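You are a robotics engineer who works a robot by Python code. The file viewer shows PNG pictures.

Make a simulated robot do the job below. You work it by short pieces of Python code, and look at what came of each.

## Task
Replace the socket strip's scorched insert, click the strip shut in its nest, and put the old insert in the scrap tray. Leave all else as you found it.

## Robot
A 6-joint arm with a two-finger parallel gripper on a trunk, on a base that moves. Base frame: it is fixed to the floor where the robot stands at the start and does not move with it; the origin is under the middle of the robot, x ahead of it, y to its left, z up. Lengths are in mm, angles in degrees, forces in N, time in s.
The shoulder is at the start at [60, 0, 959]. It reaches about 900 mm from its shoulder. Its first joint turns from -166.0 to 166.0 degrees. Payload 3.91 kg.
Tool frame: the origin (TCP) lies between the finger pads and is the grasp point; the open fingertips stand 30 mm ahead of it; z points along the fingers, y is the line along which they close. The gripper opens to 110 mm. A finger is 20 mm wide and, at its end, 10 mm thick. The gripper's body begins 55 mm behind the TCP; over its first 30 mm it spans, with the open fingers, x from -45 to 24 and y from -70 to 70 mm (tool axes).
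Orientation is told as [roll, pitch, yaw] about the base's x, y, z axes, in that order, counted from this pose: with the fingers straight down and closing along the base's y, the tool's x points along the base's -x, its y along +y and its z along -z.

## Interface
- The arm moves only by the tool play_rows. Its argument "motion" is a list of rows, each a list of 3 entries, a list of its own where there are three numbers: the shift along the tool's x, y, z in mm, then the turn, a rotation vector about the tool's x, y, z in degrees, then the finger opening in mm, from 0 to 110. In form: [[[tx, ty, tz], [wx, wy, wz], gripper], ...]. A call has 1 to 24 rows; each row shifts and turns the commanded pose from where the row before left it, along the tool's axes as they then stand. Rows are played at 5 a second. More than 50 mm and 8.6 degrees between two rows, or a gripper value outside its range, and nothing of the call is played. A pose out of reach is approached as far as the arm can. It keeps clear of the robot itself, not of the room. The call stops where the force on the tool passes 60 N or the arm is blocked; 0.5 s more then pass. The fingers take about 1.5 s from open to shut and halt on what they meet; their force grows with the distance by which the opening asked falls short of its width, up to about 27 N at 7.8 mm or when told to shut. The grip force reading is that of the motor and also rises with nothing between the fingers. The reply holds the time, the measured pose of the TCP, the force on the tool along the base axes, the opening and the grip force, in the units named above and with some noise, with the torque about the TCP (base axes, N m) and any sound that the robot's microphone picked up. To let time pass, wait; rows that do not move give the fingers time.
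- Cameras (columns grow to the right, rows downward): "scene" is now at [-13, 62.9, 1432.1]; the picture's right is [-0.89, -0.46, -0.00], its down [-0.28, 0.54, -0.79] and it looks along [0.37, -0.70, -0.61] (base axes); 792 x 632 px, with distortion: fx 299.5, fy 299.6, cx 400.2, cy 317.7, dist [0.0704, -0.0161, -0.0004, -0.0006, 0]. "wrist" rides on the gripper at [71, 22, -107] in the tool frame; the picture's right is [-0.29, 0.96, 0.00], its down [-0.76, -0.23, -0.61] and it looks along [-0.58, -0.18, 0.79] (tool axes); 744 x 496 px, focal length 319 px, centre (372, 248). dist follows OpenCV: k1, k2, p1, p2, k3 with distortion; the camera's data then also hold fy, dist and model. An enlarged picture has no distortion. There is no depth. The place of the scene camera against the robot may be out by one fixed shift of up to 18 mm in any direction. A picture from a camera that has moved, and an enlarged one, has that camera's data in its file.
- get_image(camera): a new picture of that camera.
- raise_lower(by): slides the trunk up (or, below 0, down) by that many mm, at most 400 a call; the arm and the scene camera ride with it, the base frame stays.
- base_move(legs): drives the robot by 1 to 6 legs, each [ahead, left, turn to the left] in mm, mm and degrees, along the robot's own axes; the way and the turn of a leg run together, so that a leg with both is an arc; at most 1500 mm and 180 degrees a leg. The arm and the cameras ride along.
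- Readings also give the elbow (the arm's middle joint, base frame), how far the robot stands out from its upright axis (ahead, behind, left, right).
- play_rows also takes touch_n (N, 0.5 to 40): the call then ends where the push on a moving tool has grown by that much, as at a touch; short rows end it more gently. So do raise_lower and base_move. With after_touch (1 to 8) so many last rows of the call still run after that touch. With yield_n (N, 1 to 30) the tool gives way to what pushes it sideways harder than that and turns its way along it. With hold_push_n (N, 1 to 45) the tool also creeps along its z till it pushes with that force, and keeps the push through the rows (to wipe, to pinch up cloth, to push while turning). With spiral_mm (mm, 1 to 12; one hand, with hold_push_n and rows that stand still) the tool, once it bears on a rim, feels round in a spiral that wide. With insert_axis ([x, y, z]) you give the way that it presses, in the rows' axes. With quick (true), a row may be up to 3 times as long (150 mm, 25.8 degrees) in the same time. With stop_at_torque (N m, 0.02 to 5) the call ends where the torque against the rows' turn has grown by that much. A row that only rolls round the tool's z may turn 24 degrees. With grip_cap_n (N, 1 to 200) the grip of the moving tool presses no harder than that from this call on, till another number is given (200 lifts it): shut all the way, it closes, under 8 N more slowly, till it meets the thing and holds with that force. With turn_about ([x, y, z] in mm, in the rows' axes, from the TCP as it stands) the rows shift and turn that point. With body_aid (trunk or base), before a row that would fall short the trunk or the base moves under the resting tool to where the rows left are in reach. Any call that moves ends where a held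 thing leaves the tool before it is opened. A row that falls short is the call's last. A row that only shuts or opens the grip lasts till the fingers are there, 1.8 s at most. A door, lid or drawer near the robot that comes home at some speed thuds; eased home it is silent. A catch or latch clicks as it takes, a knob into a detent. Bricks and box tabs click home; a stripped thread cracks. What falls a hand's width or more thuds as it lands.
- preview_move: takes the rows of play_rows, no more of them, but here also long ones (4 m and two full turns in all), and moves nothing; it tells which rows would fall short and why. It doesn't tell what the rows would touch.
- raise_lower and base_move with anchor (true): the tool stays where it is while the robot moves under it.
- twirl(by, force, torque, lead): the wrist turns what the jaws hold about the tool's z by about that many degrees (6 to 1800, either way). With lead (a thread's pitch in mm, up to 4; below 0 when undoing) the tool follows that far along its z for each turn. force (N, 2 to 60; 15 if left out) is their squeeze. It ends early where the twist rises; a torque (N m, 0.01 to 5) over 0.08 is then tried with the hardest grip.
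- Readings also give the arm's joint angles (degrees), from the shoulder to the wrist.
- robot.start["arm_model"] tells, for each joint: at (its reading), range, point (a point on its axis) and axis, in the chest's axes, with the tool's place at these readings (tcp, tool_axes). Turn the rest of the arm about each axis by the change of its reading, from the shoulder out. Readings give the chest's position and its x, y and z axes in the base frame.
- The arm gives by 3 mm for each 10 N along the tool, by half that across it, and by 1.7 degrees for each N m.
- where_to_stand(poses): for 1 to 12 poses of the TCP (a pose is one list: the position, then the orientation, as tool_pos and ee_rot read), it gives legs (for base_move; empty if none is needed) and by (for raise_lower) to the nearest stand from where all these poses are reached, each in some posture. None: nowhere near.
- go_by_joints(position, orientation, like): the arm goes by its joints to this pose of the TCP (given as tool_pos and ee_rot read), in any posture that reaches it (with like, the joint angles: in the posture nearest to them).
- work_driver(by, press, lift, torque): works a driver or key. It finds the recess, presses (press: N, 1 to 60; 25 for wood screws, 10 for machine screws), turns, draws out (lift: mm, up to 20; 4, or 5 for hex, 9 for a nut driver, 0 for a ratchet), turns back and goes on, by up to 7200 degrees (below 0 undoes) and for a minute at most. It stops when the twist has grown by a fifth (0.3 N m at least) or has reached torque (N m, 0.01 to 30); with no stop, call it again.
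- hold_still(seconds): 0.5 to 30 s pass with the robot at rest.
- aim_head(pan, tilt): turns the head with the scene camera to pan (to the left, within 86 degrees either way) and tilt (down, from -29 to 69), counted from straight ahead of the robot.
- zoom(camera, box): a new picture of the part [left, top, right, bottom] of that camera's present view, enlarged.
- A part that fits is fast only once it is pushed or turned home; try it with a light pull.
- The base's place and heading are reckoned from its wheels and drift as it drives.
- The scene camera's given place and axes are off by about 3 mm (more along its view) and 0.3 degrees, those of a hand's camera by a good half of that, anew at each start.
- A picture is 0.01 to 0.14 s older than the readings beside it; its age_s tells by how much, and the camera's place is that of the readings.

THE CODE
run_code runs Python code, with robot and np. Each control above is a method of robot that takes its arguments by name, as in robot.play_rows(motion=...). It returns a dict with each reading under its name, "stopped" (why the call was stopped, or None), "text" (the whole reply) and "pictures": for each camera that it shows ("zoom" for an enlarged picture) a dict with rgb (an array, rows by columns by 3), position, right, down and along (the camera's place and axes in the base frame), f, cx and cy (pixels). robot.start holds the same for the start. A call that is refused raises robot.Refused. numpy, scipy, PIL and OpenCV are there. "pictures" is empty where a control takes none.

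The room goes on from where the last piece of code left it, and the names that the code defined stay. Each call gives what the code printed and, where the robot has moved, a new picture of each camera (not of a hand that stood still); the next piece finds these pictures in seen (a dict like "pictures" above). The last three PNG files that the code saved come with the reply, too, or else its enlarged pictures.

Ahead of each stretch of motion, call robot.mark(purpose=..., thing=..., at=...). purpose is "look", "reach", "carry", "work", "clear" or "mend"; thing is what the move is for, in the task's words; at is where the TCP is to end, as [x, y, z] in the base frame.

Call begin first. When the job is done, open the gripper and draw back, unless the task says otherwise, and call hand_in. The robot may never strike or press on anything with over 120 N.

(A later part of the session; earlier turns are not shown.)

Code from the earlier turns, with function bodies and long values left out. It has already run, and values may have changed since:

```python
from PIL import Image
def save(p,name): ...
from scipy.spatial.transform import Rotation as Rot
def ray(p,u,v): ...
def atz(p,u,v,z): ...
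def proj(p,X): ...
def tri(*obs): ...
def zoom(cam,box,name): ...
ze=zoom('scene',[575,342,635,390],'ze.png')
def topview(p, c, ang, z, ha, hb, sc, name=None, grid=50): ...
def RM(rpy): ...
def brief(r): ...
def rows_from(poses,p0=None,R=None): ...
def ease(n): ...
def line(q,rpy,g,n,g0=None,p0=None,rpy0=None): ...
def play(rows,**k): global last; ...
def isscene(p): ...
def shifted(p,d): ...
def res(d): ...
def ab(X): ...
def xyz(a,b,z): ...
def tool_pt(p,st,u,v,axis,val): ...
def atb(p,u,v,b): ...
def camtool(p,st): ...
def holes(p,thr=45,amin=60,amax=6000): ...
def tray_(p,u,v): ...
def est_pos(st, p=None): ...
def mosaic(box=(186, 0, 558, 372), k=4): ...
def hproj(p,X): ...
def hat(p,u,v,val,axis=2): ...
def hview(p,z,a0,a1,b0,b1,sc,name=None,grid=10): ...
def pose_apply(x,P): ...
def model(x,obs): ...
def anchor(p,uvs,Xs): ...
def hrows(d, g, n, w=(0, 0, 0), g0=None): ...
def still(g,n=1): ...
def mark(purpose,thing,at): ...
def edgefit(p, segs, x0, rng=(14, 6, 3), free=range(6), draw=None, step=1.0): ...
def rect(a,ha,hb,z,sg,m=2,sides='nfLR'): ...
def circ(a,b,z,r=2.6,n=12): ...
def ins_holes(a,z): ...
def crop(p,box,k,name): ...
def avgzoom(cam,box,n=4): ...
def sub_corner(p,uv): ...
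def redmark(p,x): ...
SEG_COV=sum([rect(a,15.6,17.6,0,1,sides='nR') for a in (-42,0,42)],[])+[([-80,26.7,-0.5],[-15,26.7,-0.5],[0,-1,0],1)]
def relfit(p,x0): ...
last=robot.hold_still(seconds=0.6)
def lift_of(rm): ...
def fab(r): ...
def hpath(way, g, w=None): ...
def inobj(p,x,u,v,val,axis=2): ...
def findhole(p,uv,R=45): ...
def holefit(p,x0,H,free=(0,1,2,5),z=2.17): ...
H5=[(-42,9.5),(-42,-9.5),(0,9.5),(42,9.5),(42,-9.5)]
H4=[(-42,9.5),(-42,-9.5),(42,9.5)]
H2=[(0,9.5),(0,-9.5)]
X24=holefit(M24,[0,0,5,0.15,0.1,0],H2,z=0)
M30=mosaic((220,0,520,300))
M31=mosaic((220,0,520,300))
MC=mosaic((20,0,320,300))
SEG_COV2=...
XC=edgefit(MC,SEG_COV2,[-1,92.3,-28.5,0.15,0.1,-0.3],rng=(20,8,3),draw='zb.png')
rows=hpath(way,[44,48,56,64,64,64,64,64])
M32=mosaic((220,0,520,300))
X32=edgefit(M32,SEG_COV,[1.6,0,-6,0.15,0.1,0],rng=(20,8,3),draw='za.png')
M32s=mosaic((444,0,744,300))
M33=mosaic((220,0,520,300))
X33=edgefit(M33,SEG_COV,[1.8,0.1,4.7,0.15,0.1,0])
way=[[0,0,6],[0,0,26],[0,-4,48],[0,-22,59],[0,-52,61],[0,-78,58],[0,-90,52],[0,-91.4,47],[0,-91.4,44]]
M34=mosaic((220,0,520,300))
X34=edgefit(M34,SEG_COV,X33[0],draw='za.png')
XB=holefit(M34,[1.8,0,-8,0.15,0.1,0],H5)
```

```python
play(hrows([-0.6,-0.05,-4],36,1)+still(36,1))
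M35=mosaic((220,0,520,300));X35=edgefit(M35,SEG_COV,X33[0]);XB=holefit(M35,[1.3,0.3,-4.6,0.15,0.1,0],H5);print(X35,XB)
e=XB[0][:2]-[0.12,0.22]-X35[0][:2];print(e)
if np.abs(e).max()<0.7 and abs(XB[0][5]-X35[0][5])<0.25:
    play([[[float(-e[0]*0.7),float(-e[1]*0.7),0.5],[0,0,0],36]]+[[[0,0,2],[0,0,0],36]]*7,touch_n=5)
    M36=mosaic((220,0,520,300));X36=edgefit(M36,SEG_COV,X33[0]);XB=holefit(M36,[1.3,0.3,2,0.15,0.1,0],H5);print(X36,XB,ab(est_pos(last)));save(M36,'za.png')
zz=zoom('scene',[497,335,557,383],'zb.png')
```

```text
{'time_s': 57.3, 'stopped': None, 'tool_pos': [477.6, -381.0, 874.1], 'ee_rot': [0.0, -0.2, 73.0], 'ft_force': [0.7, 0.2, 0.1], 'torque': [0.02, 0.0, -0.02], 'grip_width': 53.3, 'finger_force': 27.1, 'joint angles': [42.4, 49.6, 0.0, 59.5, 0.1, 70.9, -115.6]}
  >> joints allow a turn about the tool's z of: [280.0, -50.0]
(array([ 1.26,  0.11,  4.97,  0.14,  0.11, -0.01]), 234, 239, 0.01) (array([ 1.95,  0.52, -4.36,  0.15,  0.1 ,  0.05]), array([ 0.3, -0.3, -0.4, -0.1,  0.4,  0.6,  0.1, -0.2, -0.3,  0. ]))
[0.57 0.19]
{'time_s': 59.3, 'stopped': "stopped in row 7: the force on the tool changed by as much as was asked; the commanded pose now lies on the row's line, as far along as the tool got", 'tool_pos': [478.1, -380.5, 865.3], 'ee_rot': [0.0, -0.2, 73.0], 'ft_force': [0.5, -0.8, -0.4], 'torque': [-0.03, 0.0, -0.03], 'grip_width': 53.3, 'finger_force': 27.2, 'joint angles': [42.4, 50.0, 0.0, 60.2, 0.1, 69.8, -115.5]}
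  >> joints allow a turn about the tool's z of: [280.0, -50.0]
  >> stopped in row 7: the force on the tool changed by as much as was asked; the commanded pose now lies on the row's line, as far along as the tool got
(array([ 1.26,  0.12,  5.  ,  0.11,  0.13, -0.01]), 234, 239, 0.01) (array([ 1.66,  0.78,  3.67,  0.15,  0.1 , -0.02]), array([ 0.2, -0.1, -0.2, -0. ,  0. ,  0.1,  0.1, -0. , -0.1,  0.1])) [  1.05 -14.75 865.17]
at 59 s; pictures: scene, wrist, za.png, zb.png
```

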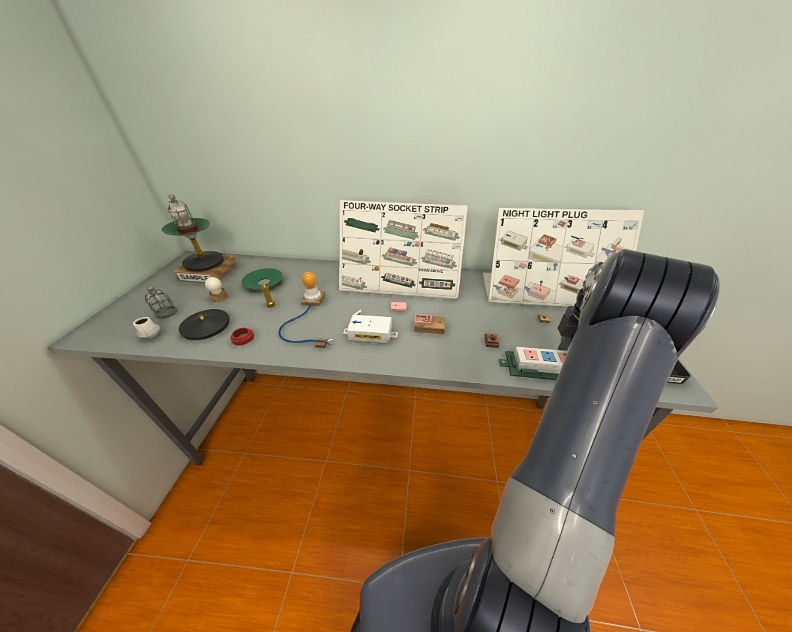

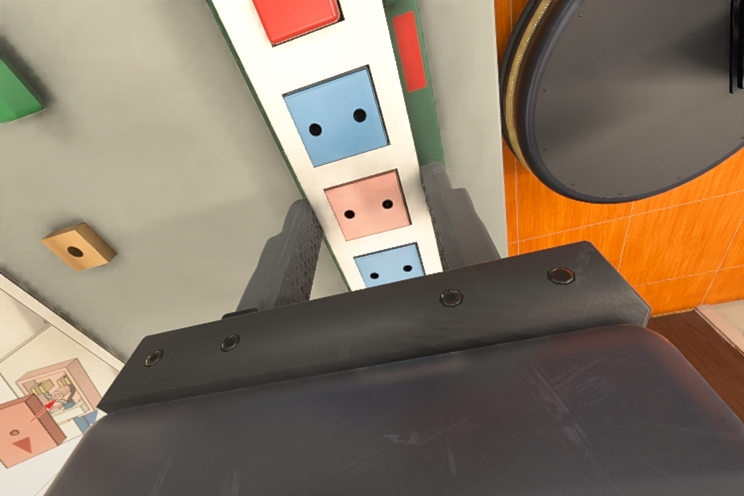

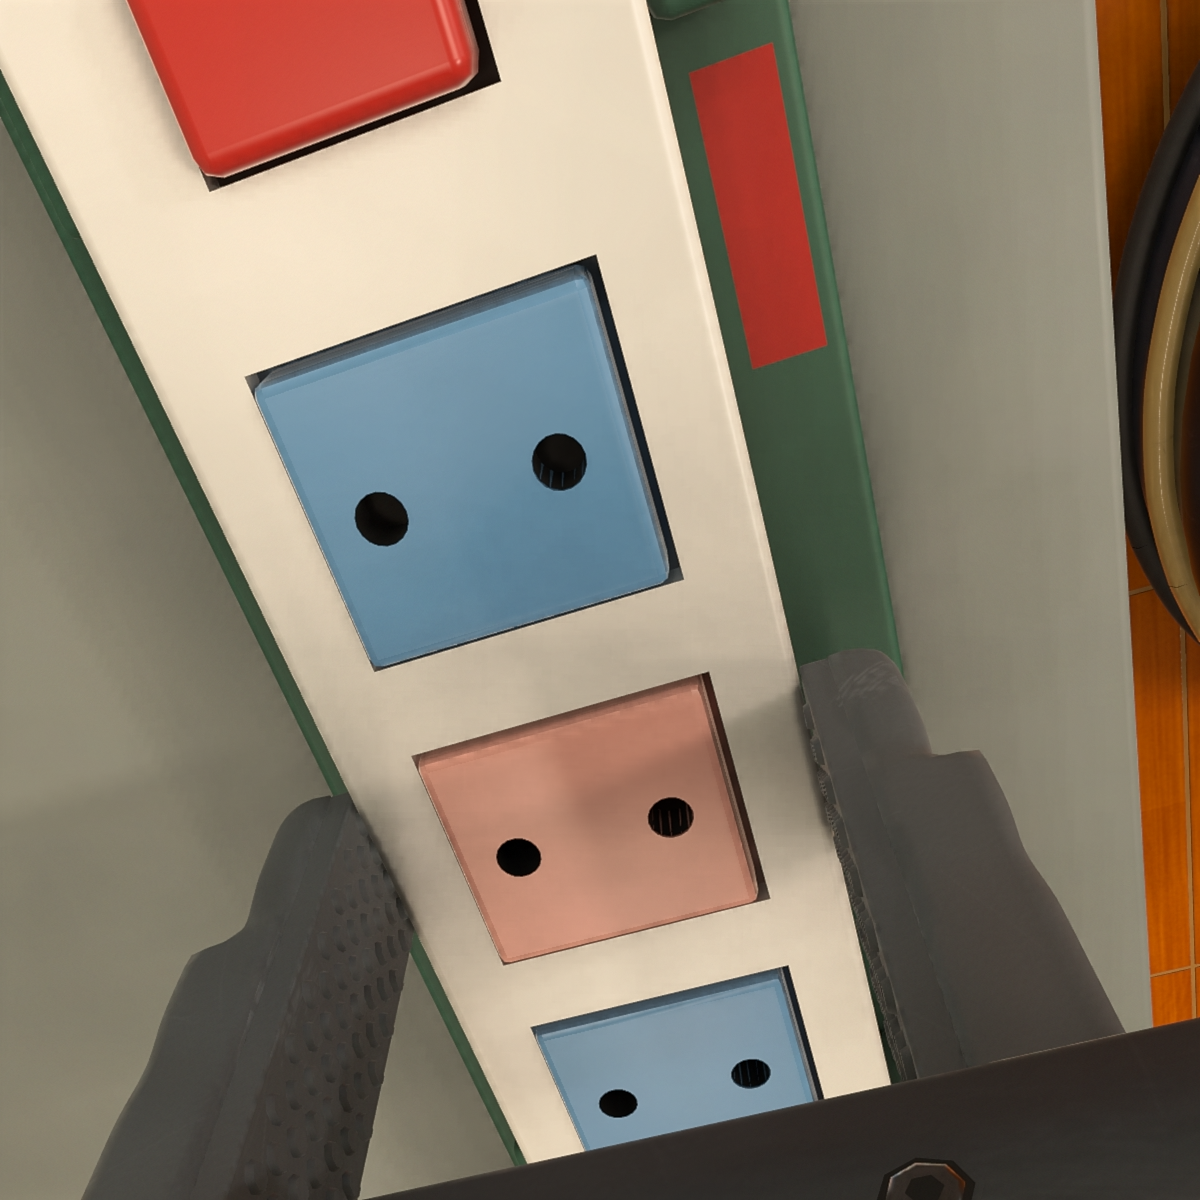

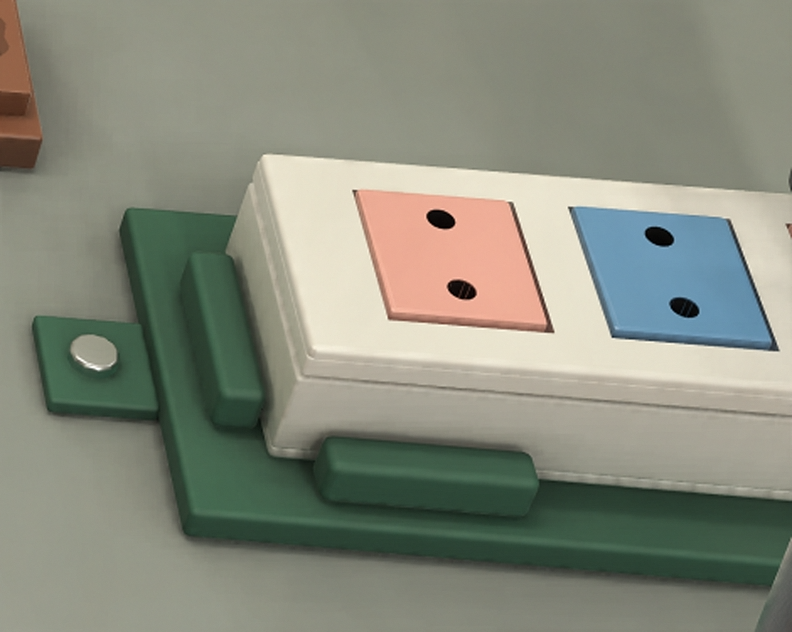

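```python
mark('work',"socket strip's cover",xyz(1.2,-14.5,863.9))
play(hrows([0.2,0,-10],36,4));print(*fab(last))
M37=mosaic((220,0,520,300));X37=edgefit(M37,SEG_COV,X33[0]);XB=holefit(M37,[1.3,0.3,4.5,0.15,0.1,0],H5);print(X37,XB,ab(est_pos(last)));save(M37,'za.png')
zz=zoom('scene',[497,335,557,383],'zb.png')
```

```text
{'time_s': 60.3, 'stopped': None, 'tool_pos': [477.9, -380.9, 864.1], 'ee_rot': [-0.1, -0.2, 72.9], 'ft_force': [0.7, -0.1, 17.2], 'torque': [0.13, 0.14, 0.04], 'grip_width': 53.3, 'finger_force': 26.7, 'joint angles': [42.4, 50.3, 0.0, 60.1, 0.1, 69.5, -115.5]}
  >> joints allow a turn about the tool's z of: [280.0, -50.0]
  >> heard: snap
F(a,b,z) [ 0.11  0.7  17.2 ] T [0.17 0.08 0.04]
(array([ 1.26,  0.12,  5.01,  0.1 ,  0.07, -0.  ]), 234, 239, 0.01) (array([ 1.52,  0.36,  4.96,  0.15,  0.1 , -0.03]), array([ 0.1, -0.1, -0.1, -0.1,  0. ,  0.3,  0. , -0.1, -0.1, -0.1])) [  0.67 -14.74 864.39]
at 60 s; pictures: scene, wrist, za.png, zb.png
```

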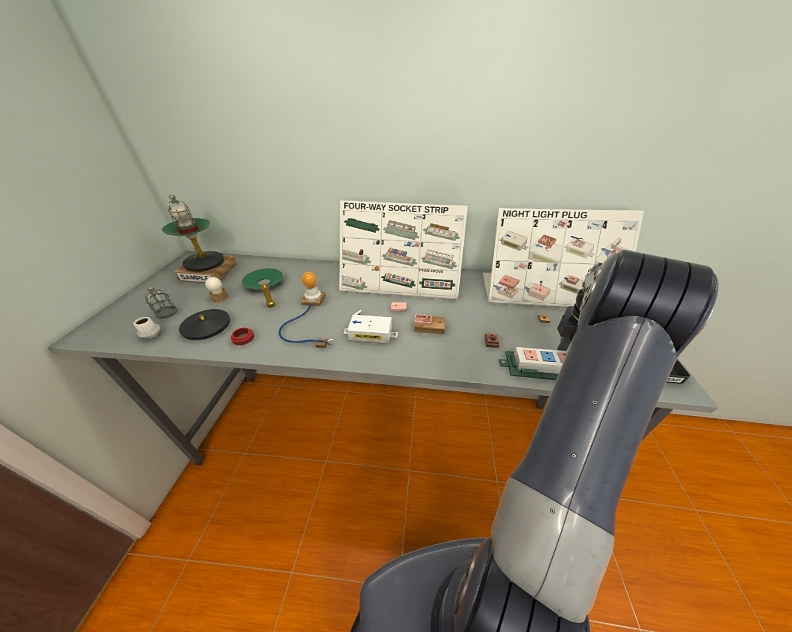

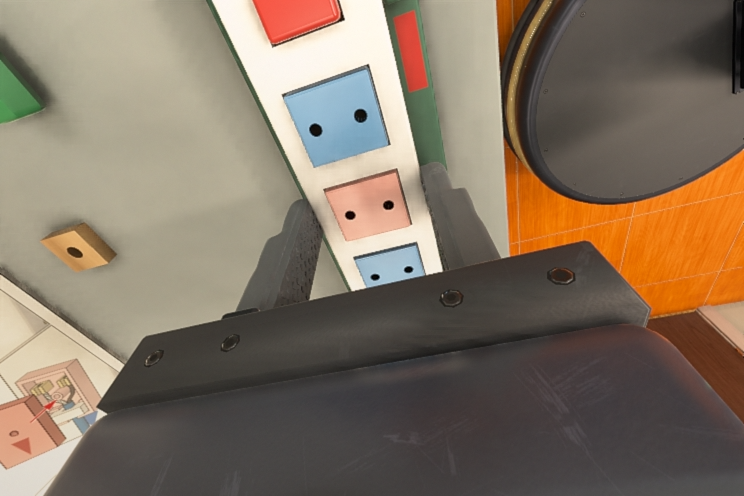

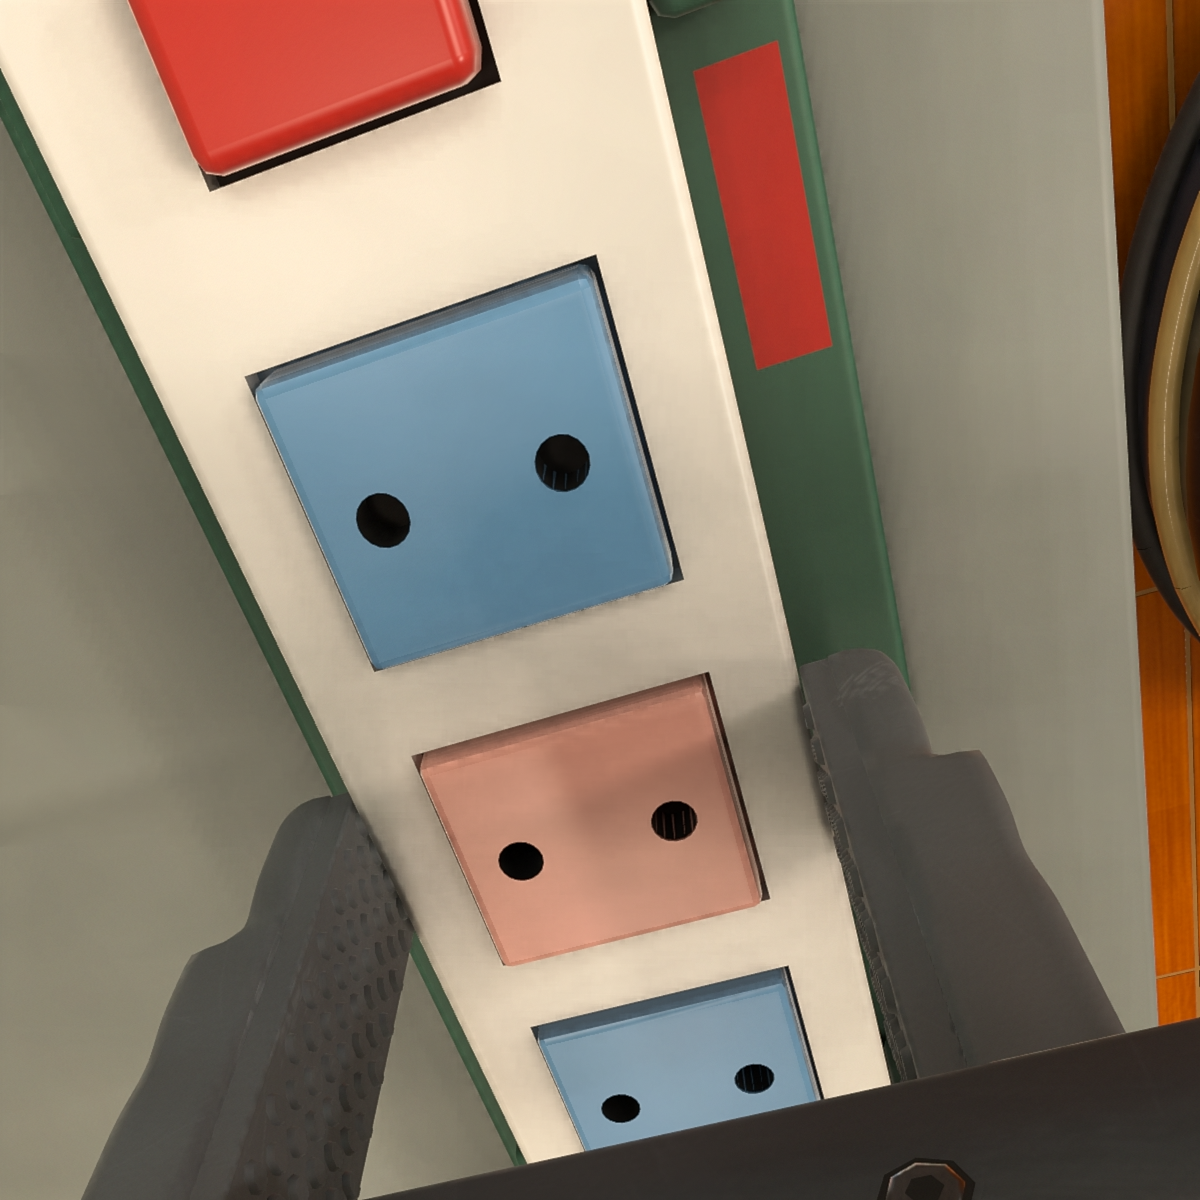

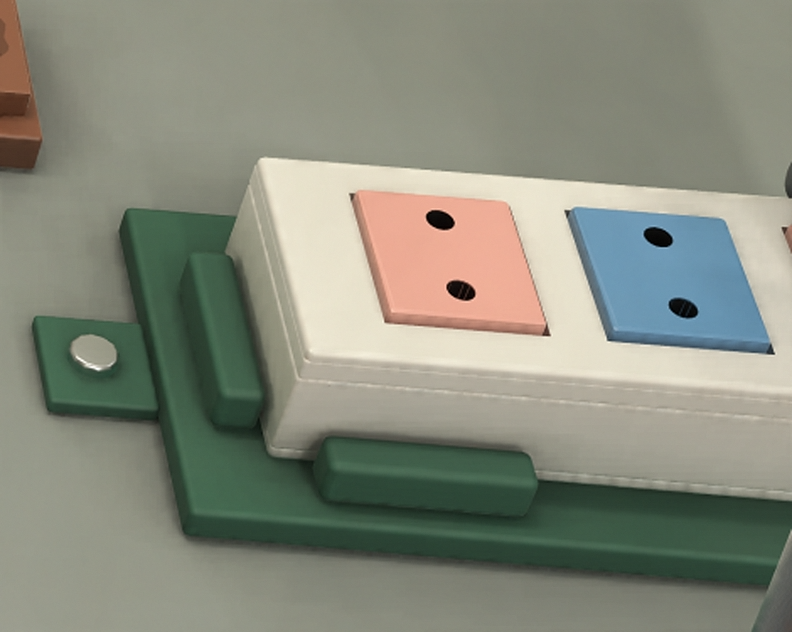

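```python
mark('work',"socket strip's cover",xyz(1.2,-14.5,865.7))
play(hrows([0,0,11.4],36,3)+still(36,2));print(*fab(last))
M38=mosaic((220,0,520,300));X38=edgefit(M38,SEG_COV,X33[0]);XB=holefit(M38,[1.3,0.3,4.5,0.15,0.1,0],H5);rm=redmark(M38,X38[0]);print(X38,XB,rm,lift_of(rm))
zz=zoom('scene',[497,335,557,383],'zb.png')
```

```text
{'time_s': 61.4, 'stopped': None, 'tool_pos': [478.9, -379.8, 865.7], 'ee_rot': [0.2, -0.1, 73.2], 'ft_force': [0.2, -1.0, -2.6], 'torque': [-0.02, 0.03, 0.03], 'grip_width': 53.3, 'finger_force': 27.0, 'joint angles': [42.3, 50.1, 0.0, 60.1, 0.0, 69.9, -115.4]}
  >> mean force: [0.09, 0.03, -2.09]
  >> joints allow a turn about the tool's z of: [280.0, -50.0]
F(a,b,z) [ 0.06  0.08 -2.09] T [ 0.02 -0.03  0.03]
(array([ 1.25,  0.11,  5.02,  0.09,  0.07, -0.  ]), 234, 239, 0.01) (array([ 1.54,  0.35,  4.91,  0.15,  0.1 , -0.03]), array([ 0.1, -0.1, -0.1, -0. ,  0. ,  0.3,  0.1, -0. , -0.1, -0.1])) (array([-53.59, -35.57]), array([29.68,  8.94])) 1.48
at 61 s; pictures: scene, wrist, zb.png
```

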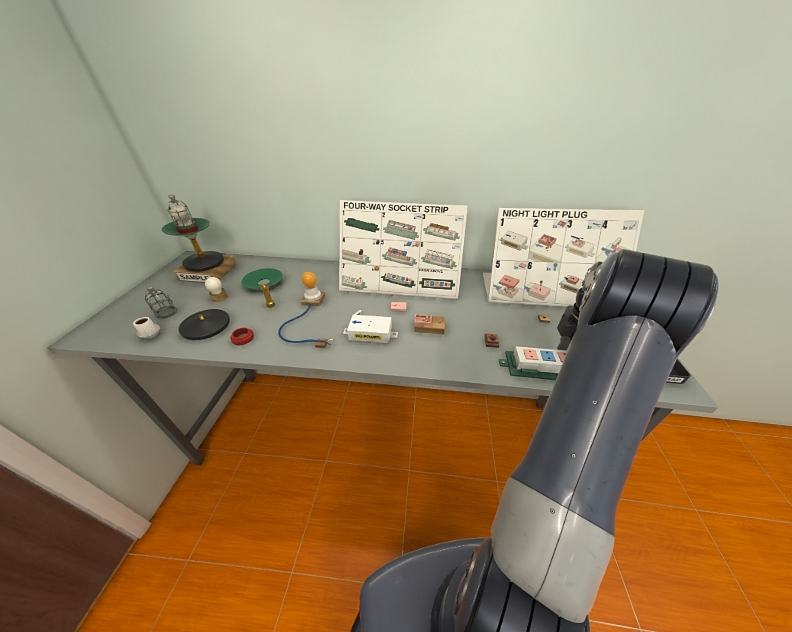

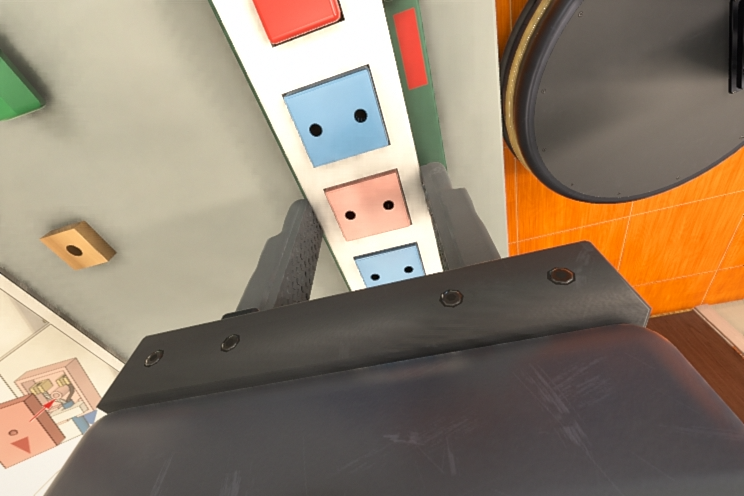

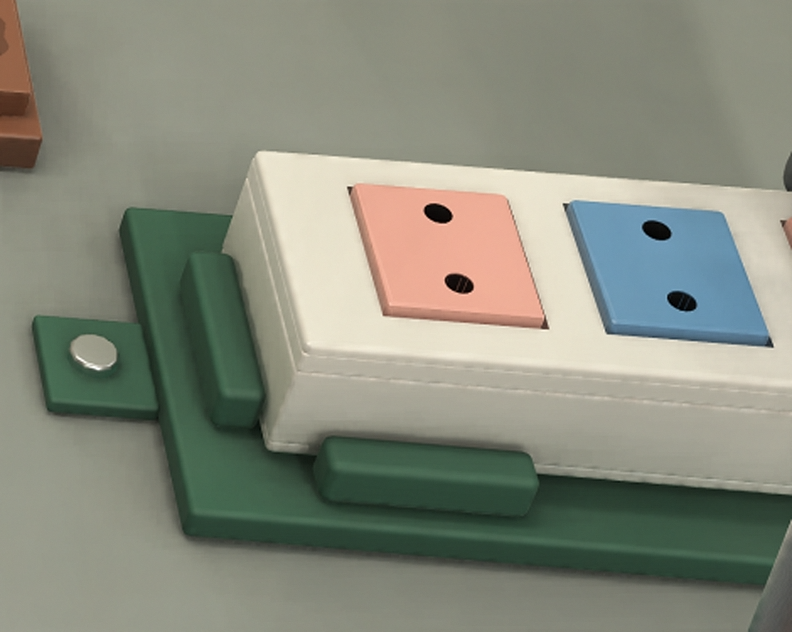

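```python
mark('carry',"socket strip in its nest",xyz(1,-14.6,863.9))
play(hrows([-0.3,-0.3,-3.4],36,2))
M39=mosaic((220,0,520,300));X39=edgefit(M39,SEG_COV,X33[0]);rm=redmark(M39,X39[0]);print(rm,lift_of(rm))
mark('clear',"socket strip",xyz(1,-14.6,882))
play(still(63,1))
mark('reach',"old insert",xyz(168.6,66.6,841))
way=[[0,0,8],[6,2,20],[34,16,25],[76,37,25],[118,58,21],[150,73,12],[165,80,-1],[167.5,81,-9]]
play(hpath(way,[63,63,56,50,46,46,46,46]));print(ab(est_pos(last)))
M40=mosaic((250,100,490,290));save(M40,'za.png')
zi=816-(est_pos(last)[2]-30)
uv=findhole(M40,hproj(M40,[0,9.5,zi])[0],R=36);print(zi,uv,hat(M40,*uv,zi))
zz=zoom('scene',[570,330,640,386],'zb.png')
```

```text
{'time_s': 62.2, 'stopped': None, 'tool_pos': [477.9, -380.1, 865.1], 'ee_rot': [0.1, -0.1, 73.2], 'ft_force': [0.3, 1.1, 1.1], 'torque': [0.03, 0.0, 0.0], 'grip_width': 53.3, 'finger_force': 26.7, 'joint angles': [42.4, 50.0, 0.0, 60.5, 0.1, 69.5, -115.5]}
  >> joints allow a turn about the tool's z of: [280.0, -50.0]
(array([-52.87, -34.52]), array([29.95,  9.03])) 0.0
{'time_s': 62.8, 'stopped': None, 'tool_pos': [476.2, -380.6, 864.0], 'ee_rot': [0.1, -0.1, 73.2], 'ft_force': [0.4, 0.0, -0.4], 'torque': [0.02, 0.0, -0.01], 'grip_width': 63.4, 'finger_force': 0.2, 'joint angles': [42.5, 50.1, 0.0, 60.5, 0.1, 69.4, -115.6]}
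  >> mean force: [0.35, 0.32, 0.3]
  >> joints allow a turn about the tool's z of: [280.0, -50.0]
{'time_s': 64.8, 'stopped': None, 'tool_pos': [604.9, -243.2, 854.7], 'ee_rot': [0.3, 0.0, 73.1], 'ft_force': [0.0, 0.1, -0.5], 'torque': [0.01, -0.01, -0.01], 'grip_width': 45.8, 'finger_force': 0.1, 'joint angles': [24.1, 55.7, 0.0, 51.5, 0.0, 72.9, -97.1]}
  >> joints allow a turn about the tool's z of: [270.0, -70.0]
[169.27  66.44 854.44]
-8.443137762617084 [402.6  380.22] [-1.03  9.58 -8.44]
at 65 s; pictures: scene, wrist, za.png, zb.png
```

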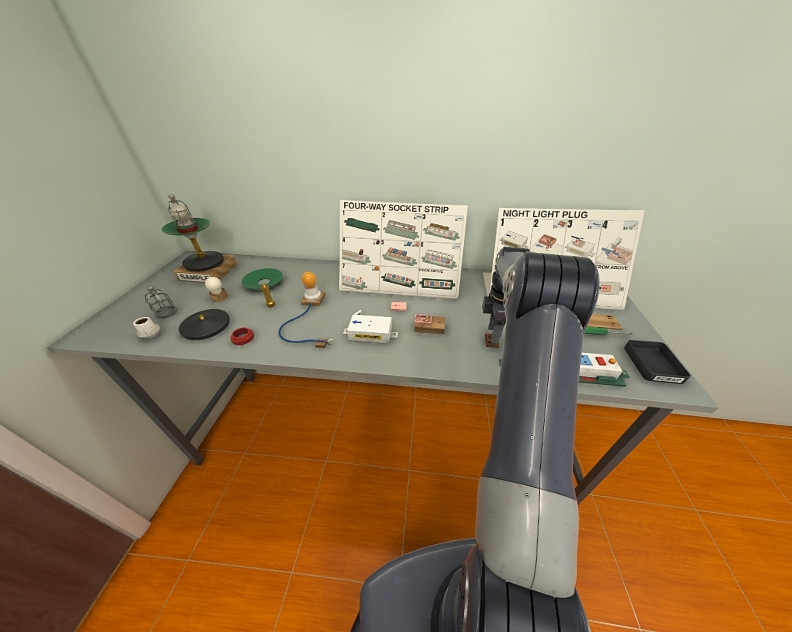

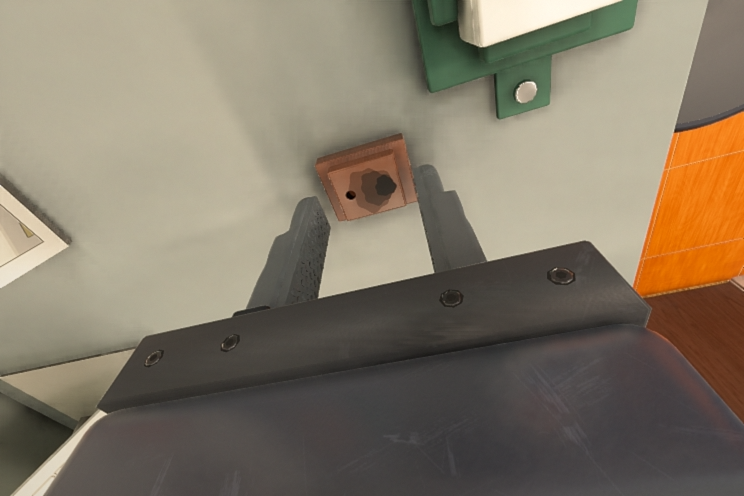

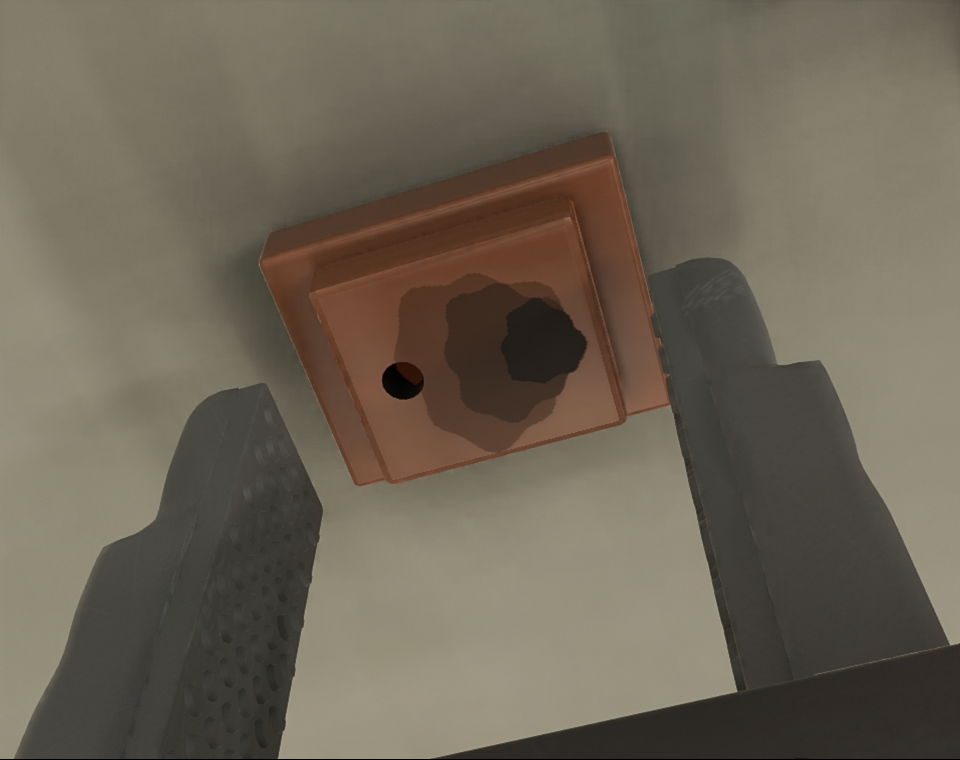

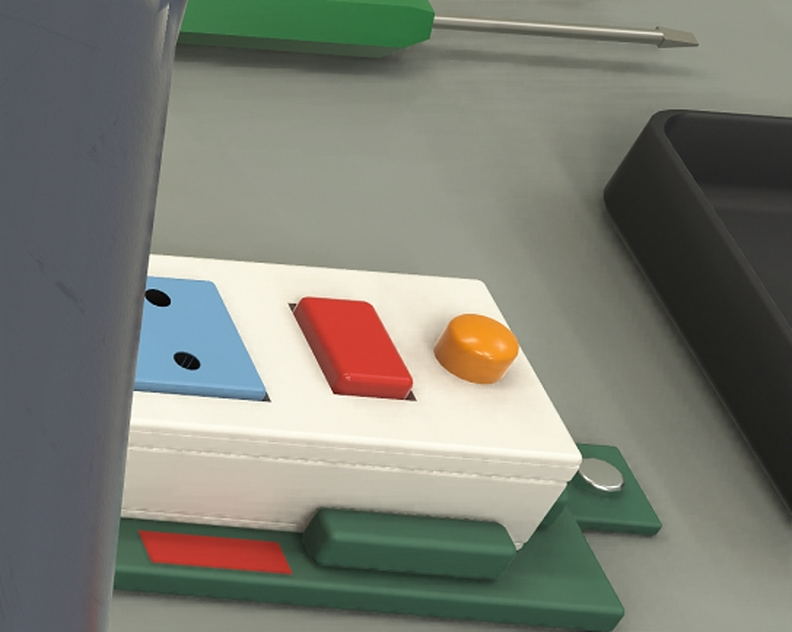

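```python
ze2=robot.zoom(camera='scene',box=[575,342,635,390])['pictures']['zoom']
Image.fromarray(np.hstack([np.asarray(ze['rgb'])[130:600,200:720],np.asarray(ze2['rgb'])[130:600,200:720]]).astype(np.uint8)).save('zb.png')
play(hrows([-0.8,0.1,-13.4],46,3)+still(22,2))
assert 32<last['grip_width']<34
pc=est_pos(last);Rc=RM(last['ee_rot']);a0,b0,z0=ab(pc);z0-=30;print(a0,b0,z0)
tip=xyz(-232,25,825);rad=tip-np.array([60,0,0]);rad[2]=0;rad/=np.linalg.norm(rad);AX=np.cross(rad,[0,0,1])
def tp(a,b,z,t,g):
    Q=Rot.from_rotvec(AX*t,degrees=True).as_matrix()@Rc;return (xyz(a,b,z)-Q[:,2]*30,Q,g)
way=[(a0,b0,z0+7,0),(a0-4,b0,z0+28,0),(146,65,857,0.5),(108,62,864,1.5),(62,58,866,3),(15,53,866,4.5),(-32,47,866,6),(-79,41,866,7.5),(-126,35,866,9),(-170,30,866,10.5),(-208,26,864,11.7),(-228,25,858,12),(-232,25,850,12)]
rows=rows_from([tp(*w,22) for w in way],p0=pc,R=Rc)
t=robot.preview_move(motion=rows)['text'];print(t);assert 'every row' in t
mark('carry',"old insert",tp(-232,25,820,12,0)[0])
play(rows);print(ab(est_pos(last)+RM(last['ee_rot'])[:,2]*30))
M41=mosaic((120,0,620,330),k=2);save(M41,'za.png')
```

```text
{'time_s': 66.6, 'stopped': None, 'tool_pos': [604.1, -244.5, 841.9], 'ee_rot': [0.2, 0.0, 73.1], 'ft_force': [0.0, -0.6, 0.4], 'torque': [0.0, -0.02, -0.02], 'grip_width': 32.8, 'finger_force': 27.1, 'joint angles': [24.3, 56.7, 0.0, 52.0, 0.0, 71.4, -97.3]}
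  >> mean force: [-0.11, -0.4, 0.15]
  >> joints allow a turn about the tool's z of: [270.0, -70.0]
168.18828081176352 66.2368702147503 812.0619287747406
every row is in reach
{'time_s': 70.2, 'stopped': None, 'tool_pos': [445.0, -610.0, 878.2], 'ee_rot': [-9.0, 7.8, 72.3], 'ft_force': [-0.4, 0.2, 0.6], 'torque': [0.0, 0.0, 0.0], 'grip_width': 32.8, 'finger_force': 26.8, 'joint angles': [57.7, 73.6, 0.0, 13.2, -0.1, 81.3, -130.5]}
  >> joints allow a turn about the tool's z of: [300.0, -40.0]
[-231.72   25.36  848.58]
at 70 s; pictures: scene, wrist, zb.png, za.png
```

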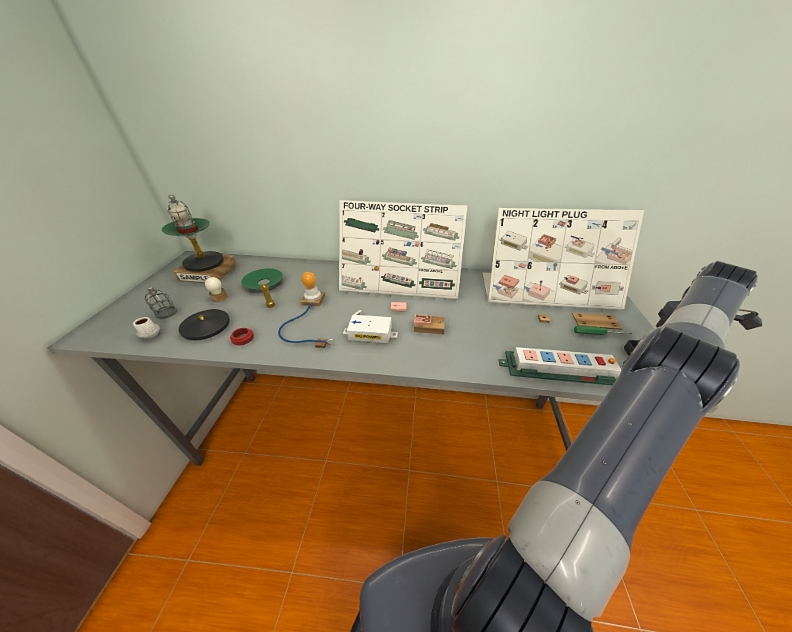

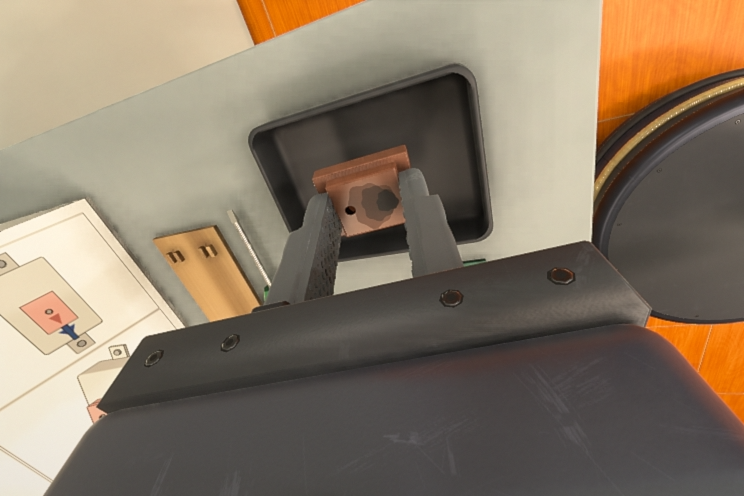

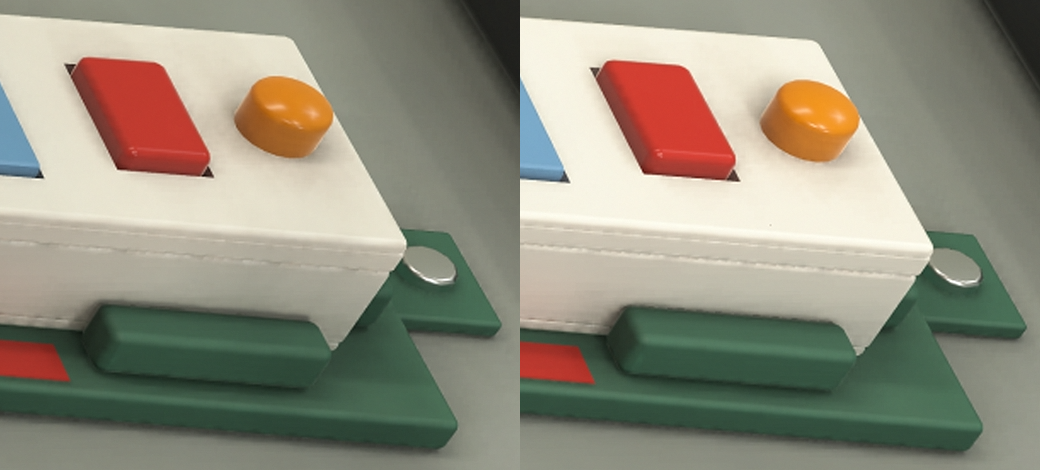

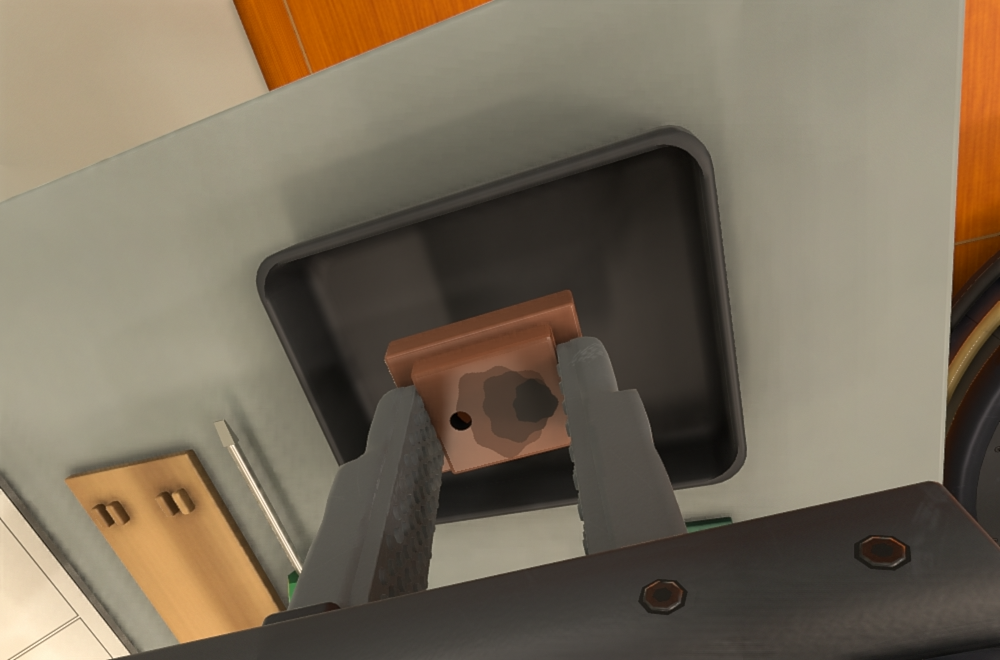

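```python
print([ab(atz(M41,*uv,828)) for uv in [(252,262),(705,125),(748,474),(500,515)]])
p1,R1,_=tp(-232,25,850,12,0)
way=[(-232,25,843,11),(-232,25,832,9.5),(-232,25,825,8.5)]
rows=rows_from([tp(*w,22) for w in way],p0=p1,R=R1)
t=robot.preview_move(motion=rows)['text'];print(t);assert 'every row' in t
play(rows)
p2,R2,_=tp(-232,25,825,8.5,0)
play(rows_from([(p2-[0,0,2*k],R2,22) for k in range(1,9)],p0=p2,R=R2),touch_n=2.5)
tipn=ab(est_pos(last)+RM(last['ee_rot'])[:,2]*30);print(tipn)
assert last['stopped'] and tipn[2]<824
mark('clear',"old insert",tp(-205,-10,915,8.5,0)[0])
p3,R3,_=tp(-232,25,tipn[2],8.5,0)
way=[(-231,24,tipn[2]+8,8.5,48),(-228,21,850,8.5,48),(-220,11,880,8.5,56),(-210,-3,905,8.5,70),(-205,-10,915,8.5,80)]
rows=still(48,1)+rows_from([tp(*w) for w in way],p0=p3,R=R3)
t=robot.preview_move(motion=rows)['text'];print(t);assert 'every row' in t
play(rows)
zz=zoom('scene',[495,315,635,415],'zb.png');zz=zoom('wrist',[180,0,560,253],'za.png')
```

```text
[array([-274.4,   87.6,  828. ]), array([-273.68,  -28.2 ,  828.  ]), array([-187.52,  -28.56,  828.  ]), array([-185.76,   44.23,  828.  ])]
every row is in reach
{'time_s': 71.4, 'stopped': None, 'tool_pos': [445.2, -611.4, 851.1], 'ee_rot': [-6.3, 5.3, 72.5], 'ft_force': [-0.5, -0.1, 1.0], 'torque': [-0.05, 0.0, -0.01], 'grip_width': 32.8, 'finger_force': 27.0, 'joint angles': [57.7, 80.4, 0.0, 3.3, 0.0, 87.9, -130.5]}
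  >> joints allow a turn about the tool's z of: [300.0, -40.0]
{'time_s': 72.6, 'stopped': "stopped in row 4: the force on the tool changed by as much as was asked; the commanded pose now lies on the row's line, as far along as the tool got", 'tool_pos': [446.6, -611.7, 849.0], 'ee_rot': [-6.3, 5.3, 72.5], 'ft_force': [0.4, 0.3, 0.6], 'torque': [0.06, 0.06, -0.01], 'grip_width': 32.8, 'finger_force': 27.2, 'joint angles': [57.8, 81.1, 0.0, 2.2, 0.0, 88.3, -130.6]}
  >> joints allow a turn about the tool's z of: [300.0, -40.0]
  >> stopped in row 4: the force on the tool changed by as much as was asked; the commanded pose now lies on the row's line, as far along as the tool got
[-231.92   25.65  820.13]
every row is in reach
{'time_s': 74.5, 'stopped': None, 'tool_pos': [421.3, -575.5, 944.9], 'ee_rot': [-6.7, 5.7, 72.5], 'ft_force': [0.1, 0.0, 0.6], 'torque': [0.01, 0.0, 0.01], 'grip_width': 79.5, 'finger_force': 0.1, 'joint angles': [58.0, 62.6, 0.0, 23.0, 0.0, 85.6, -130.8]}
  >> joints allow a turn about the tool's z of: [300.0, -40.0]
at 75 s; pictures: scene, wrist, zb.png, za.png
```

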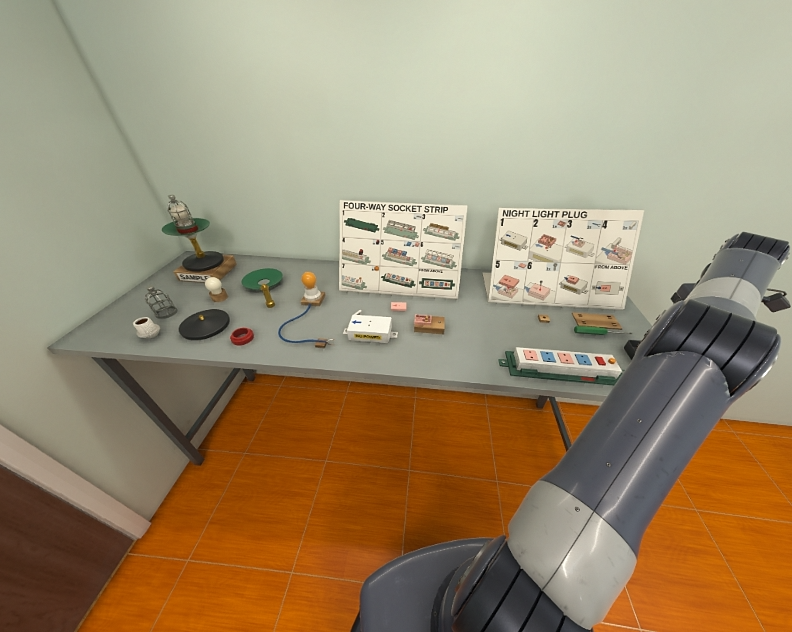

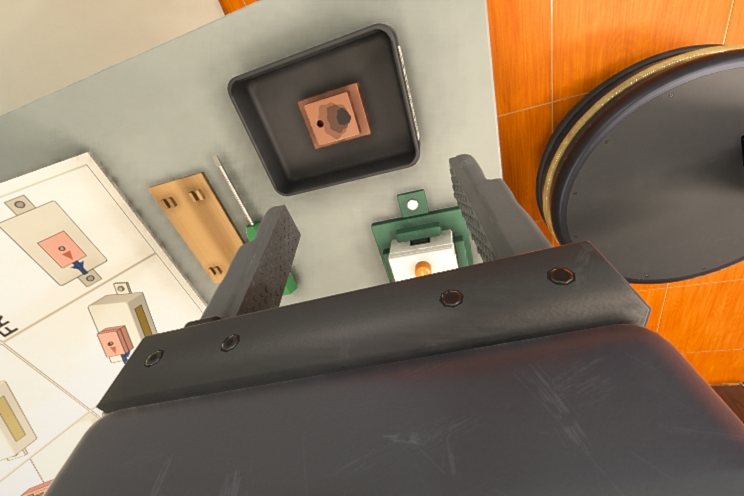

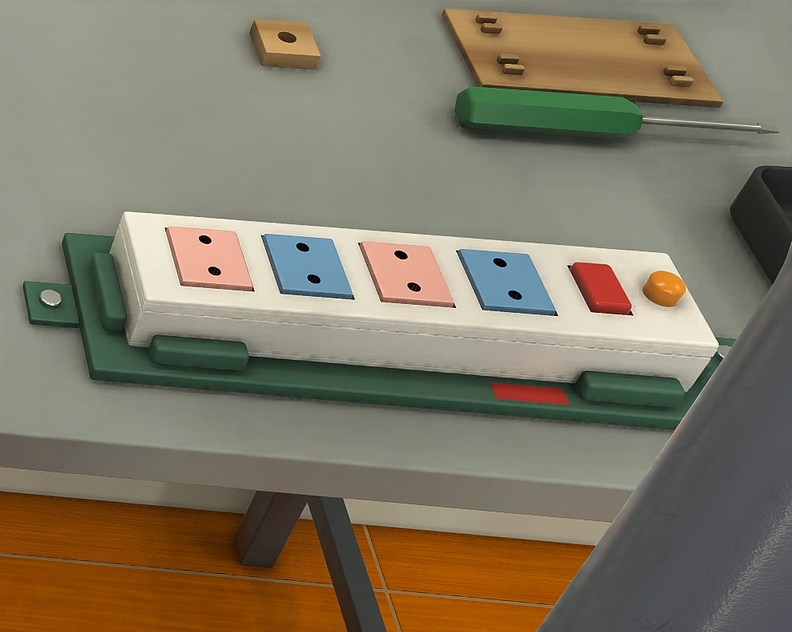

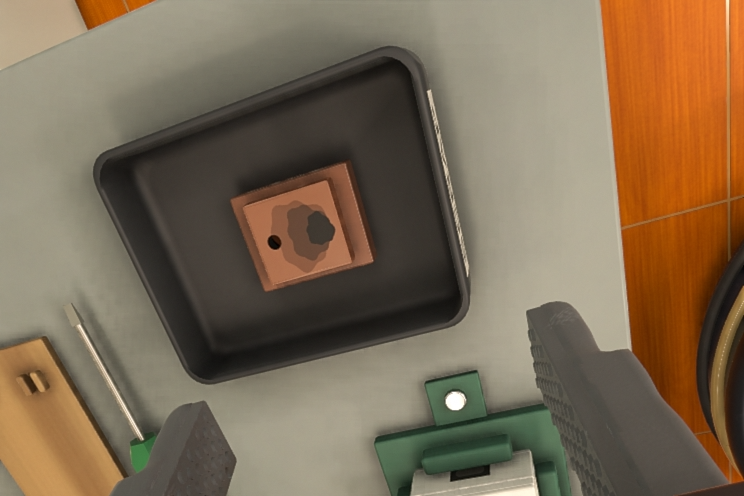

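Request:
hand_in()

```text
Handed in.
```

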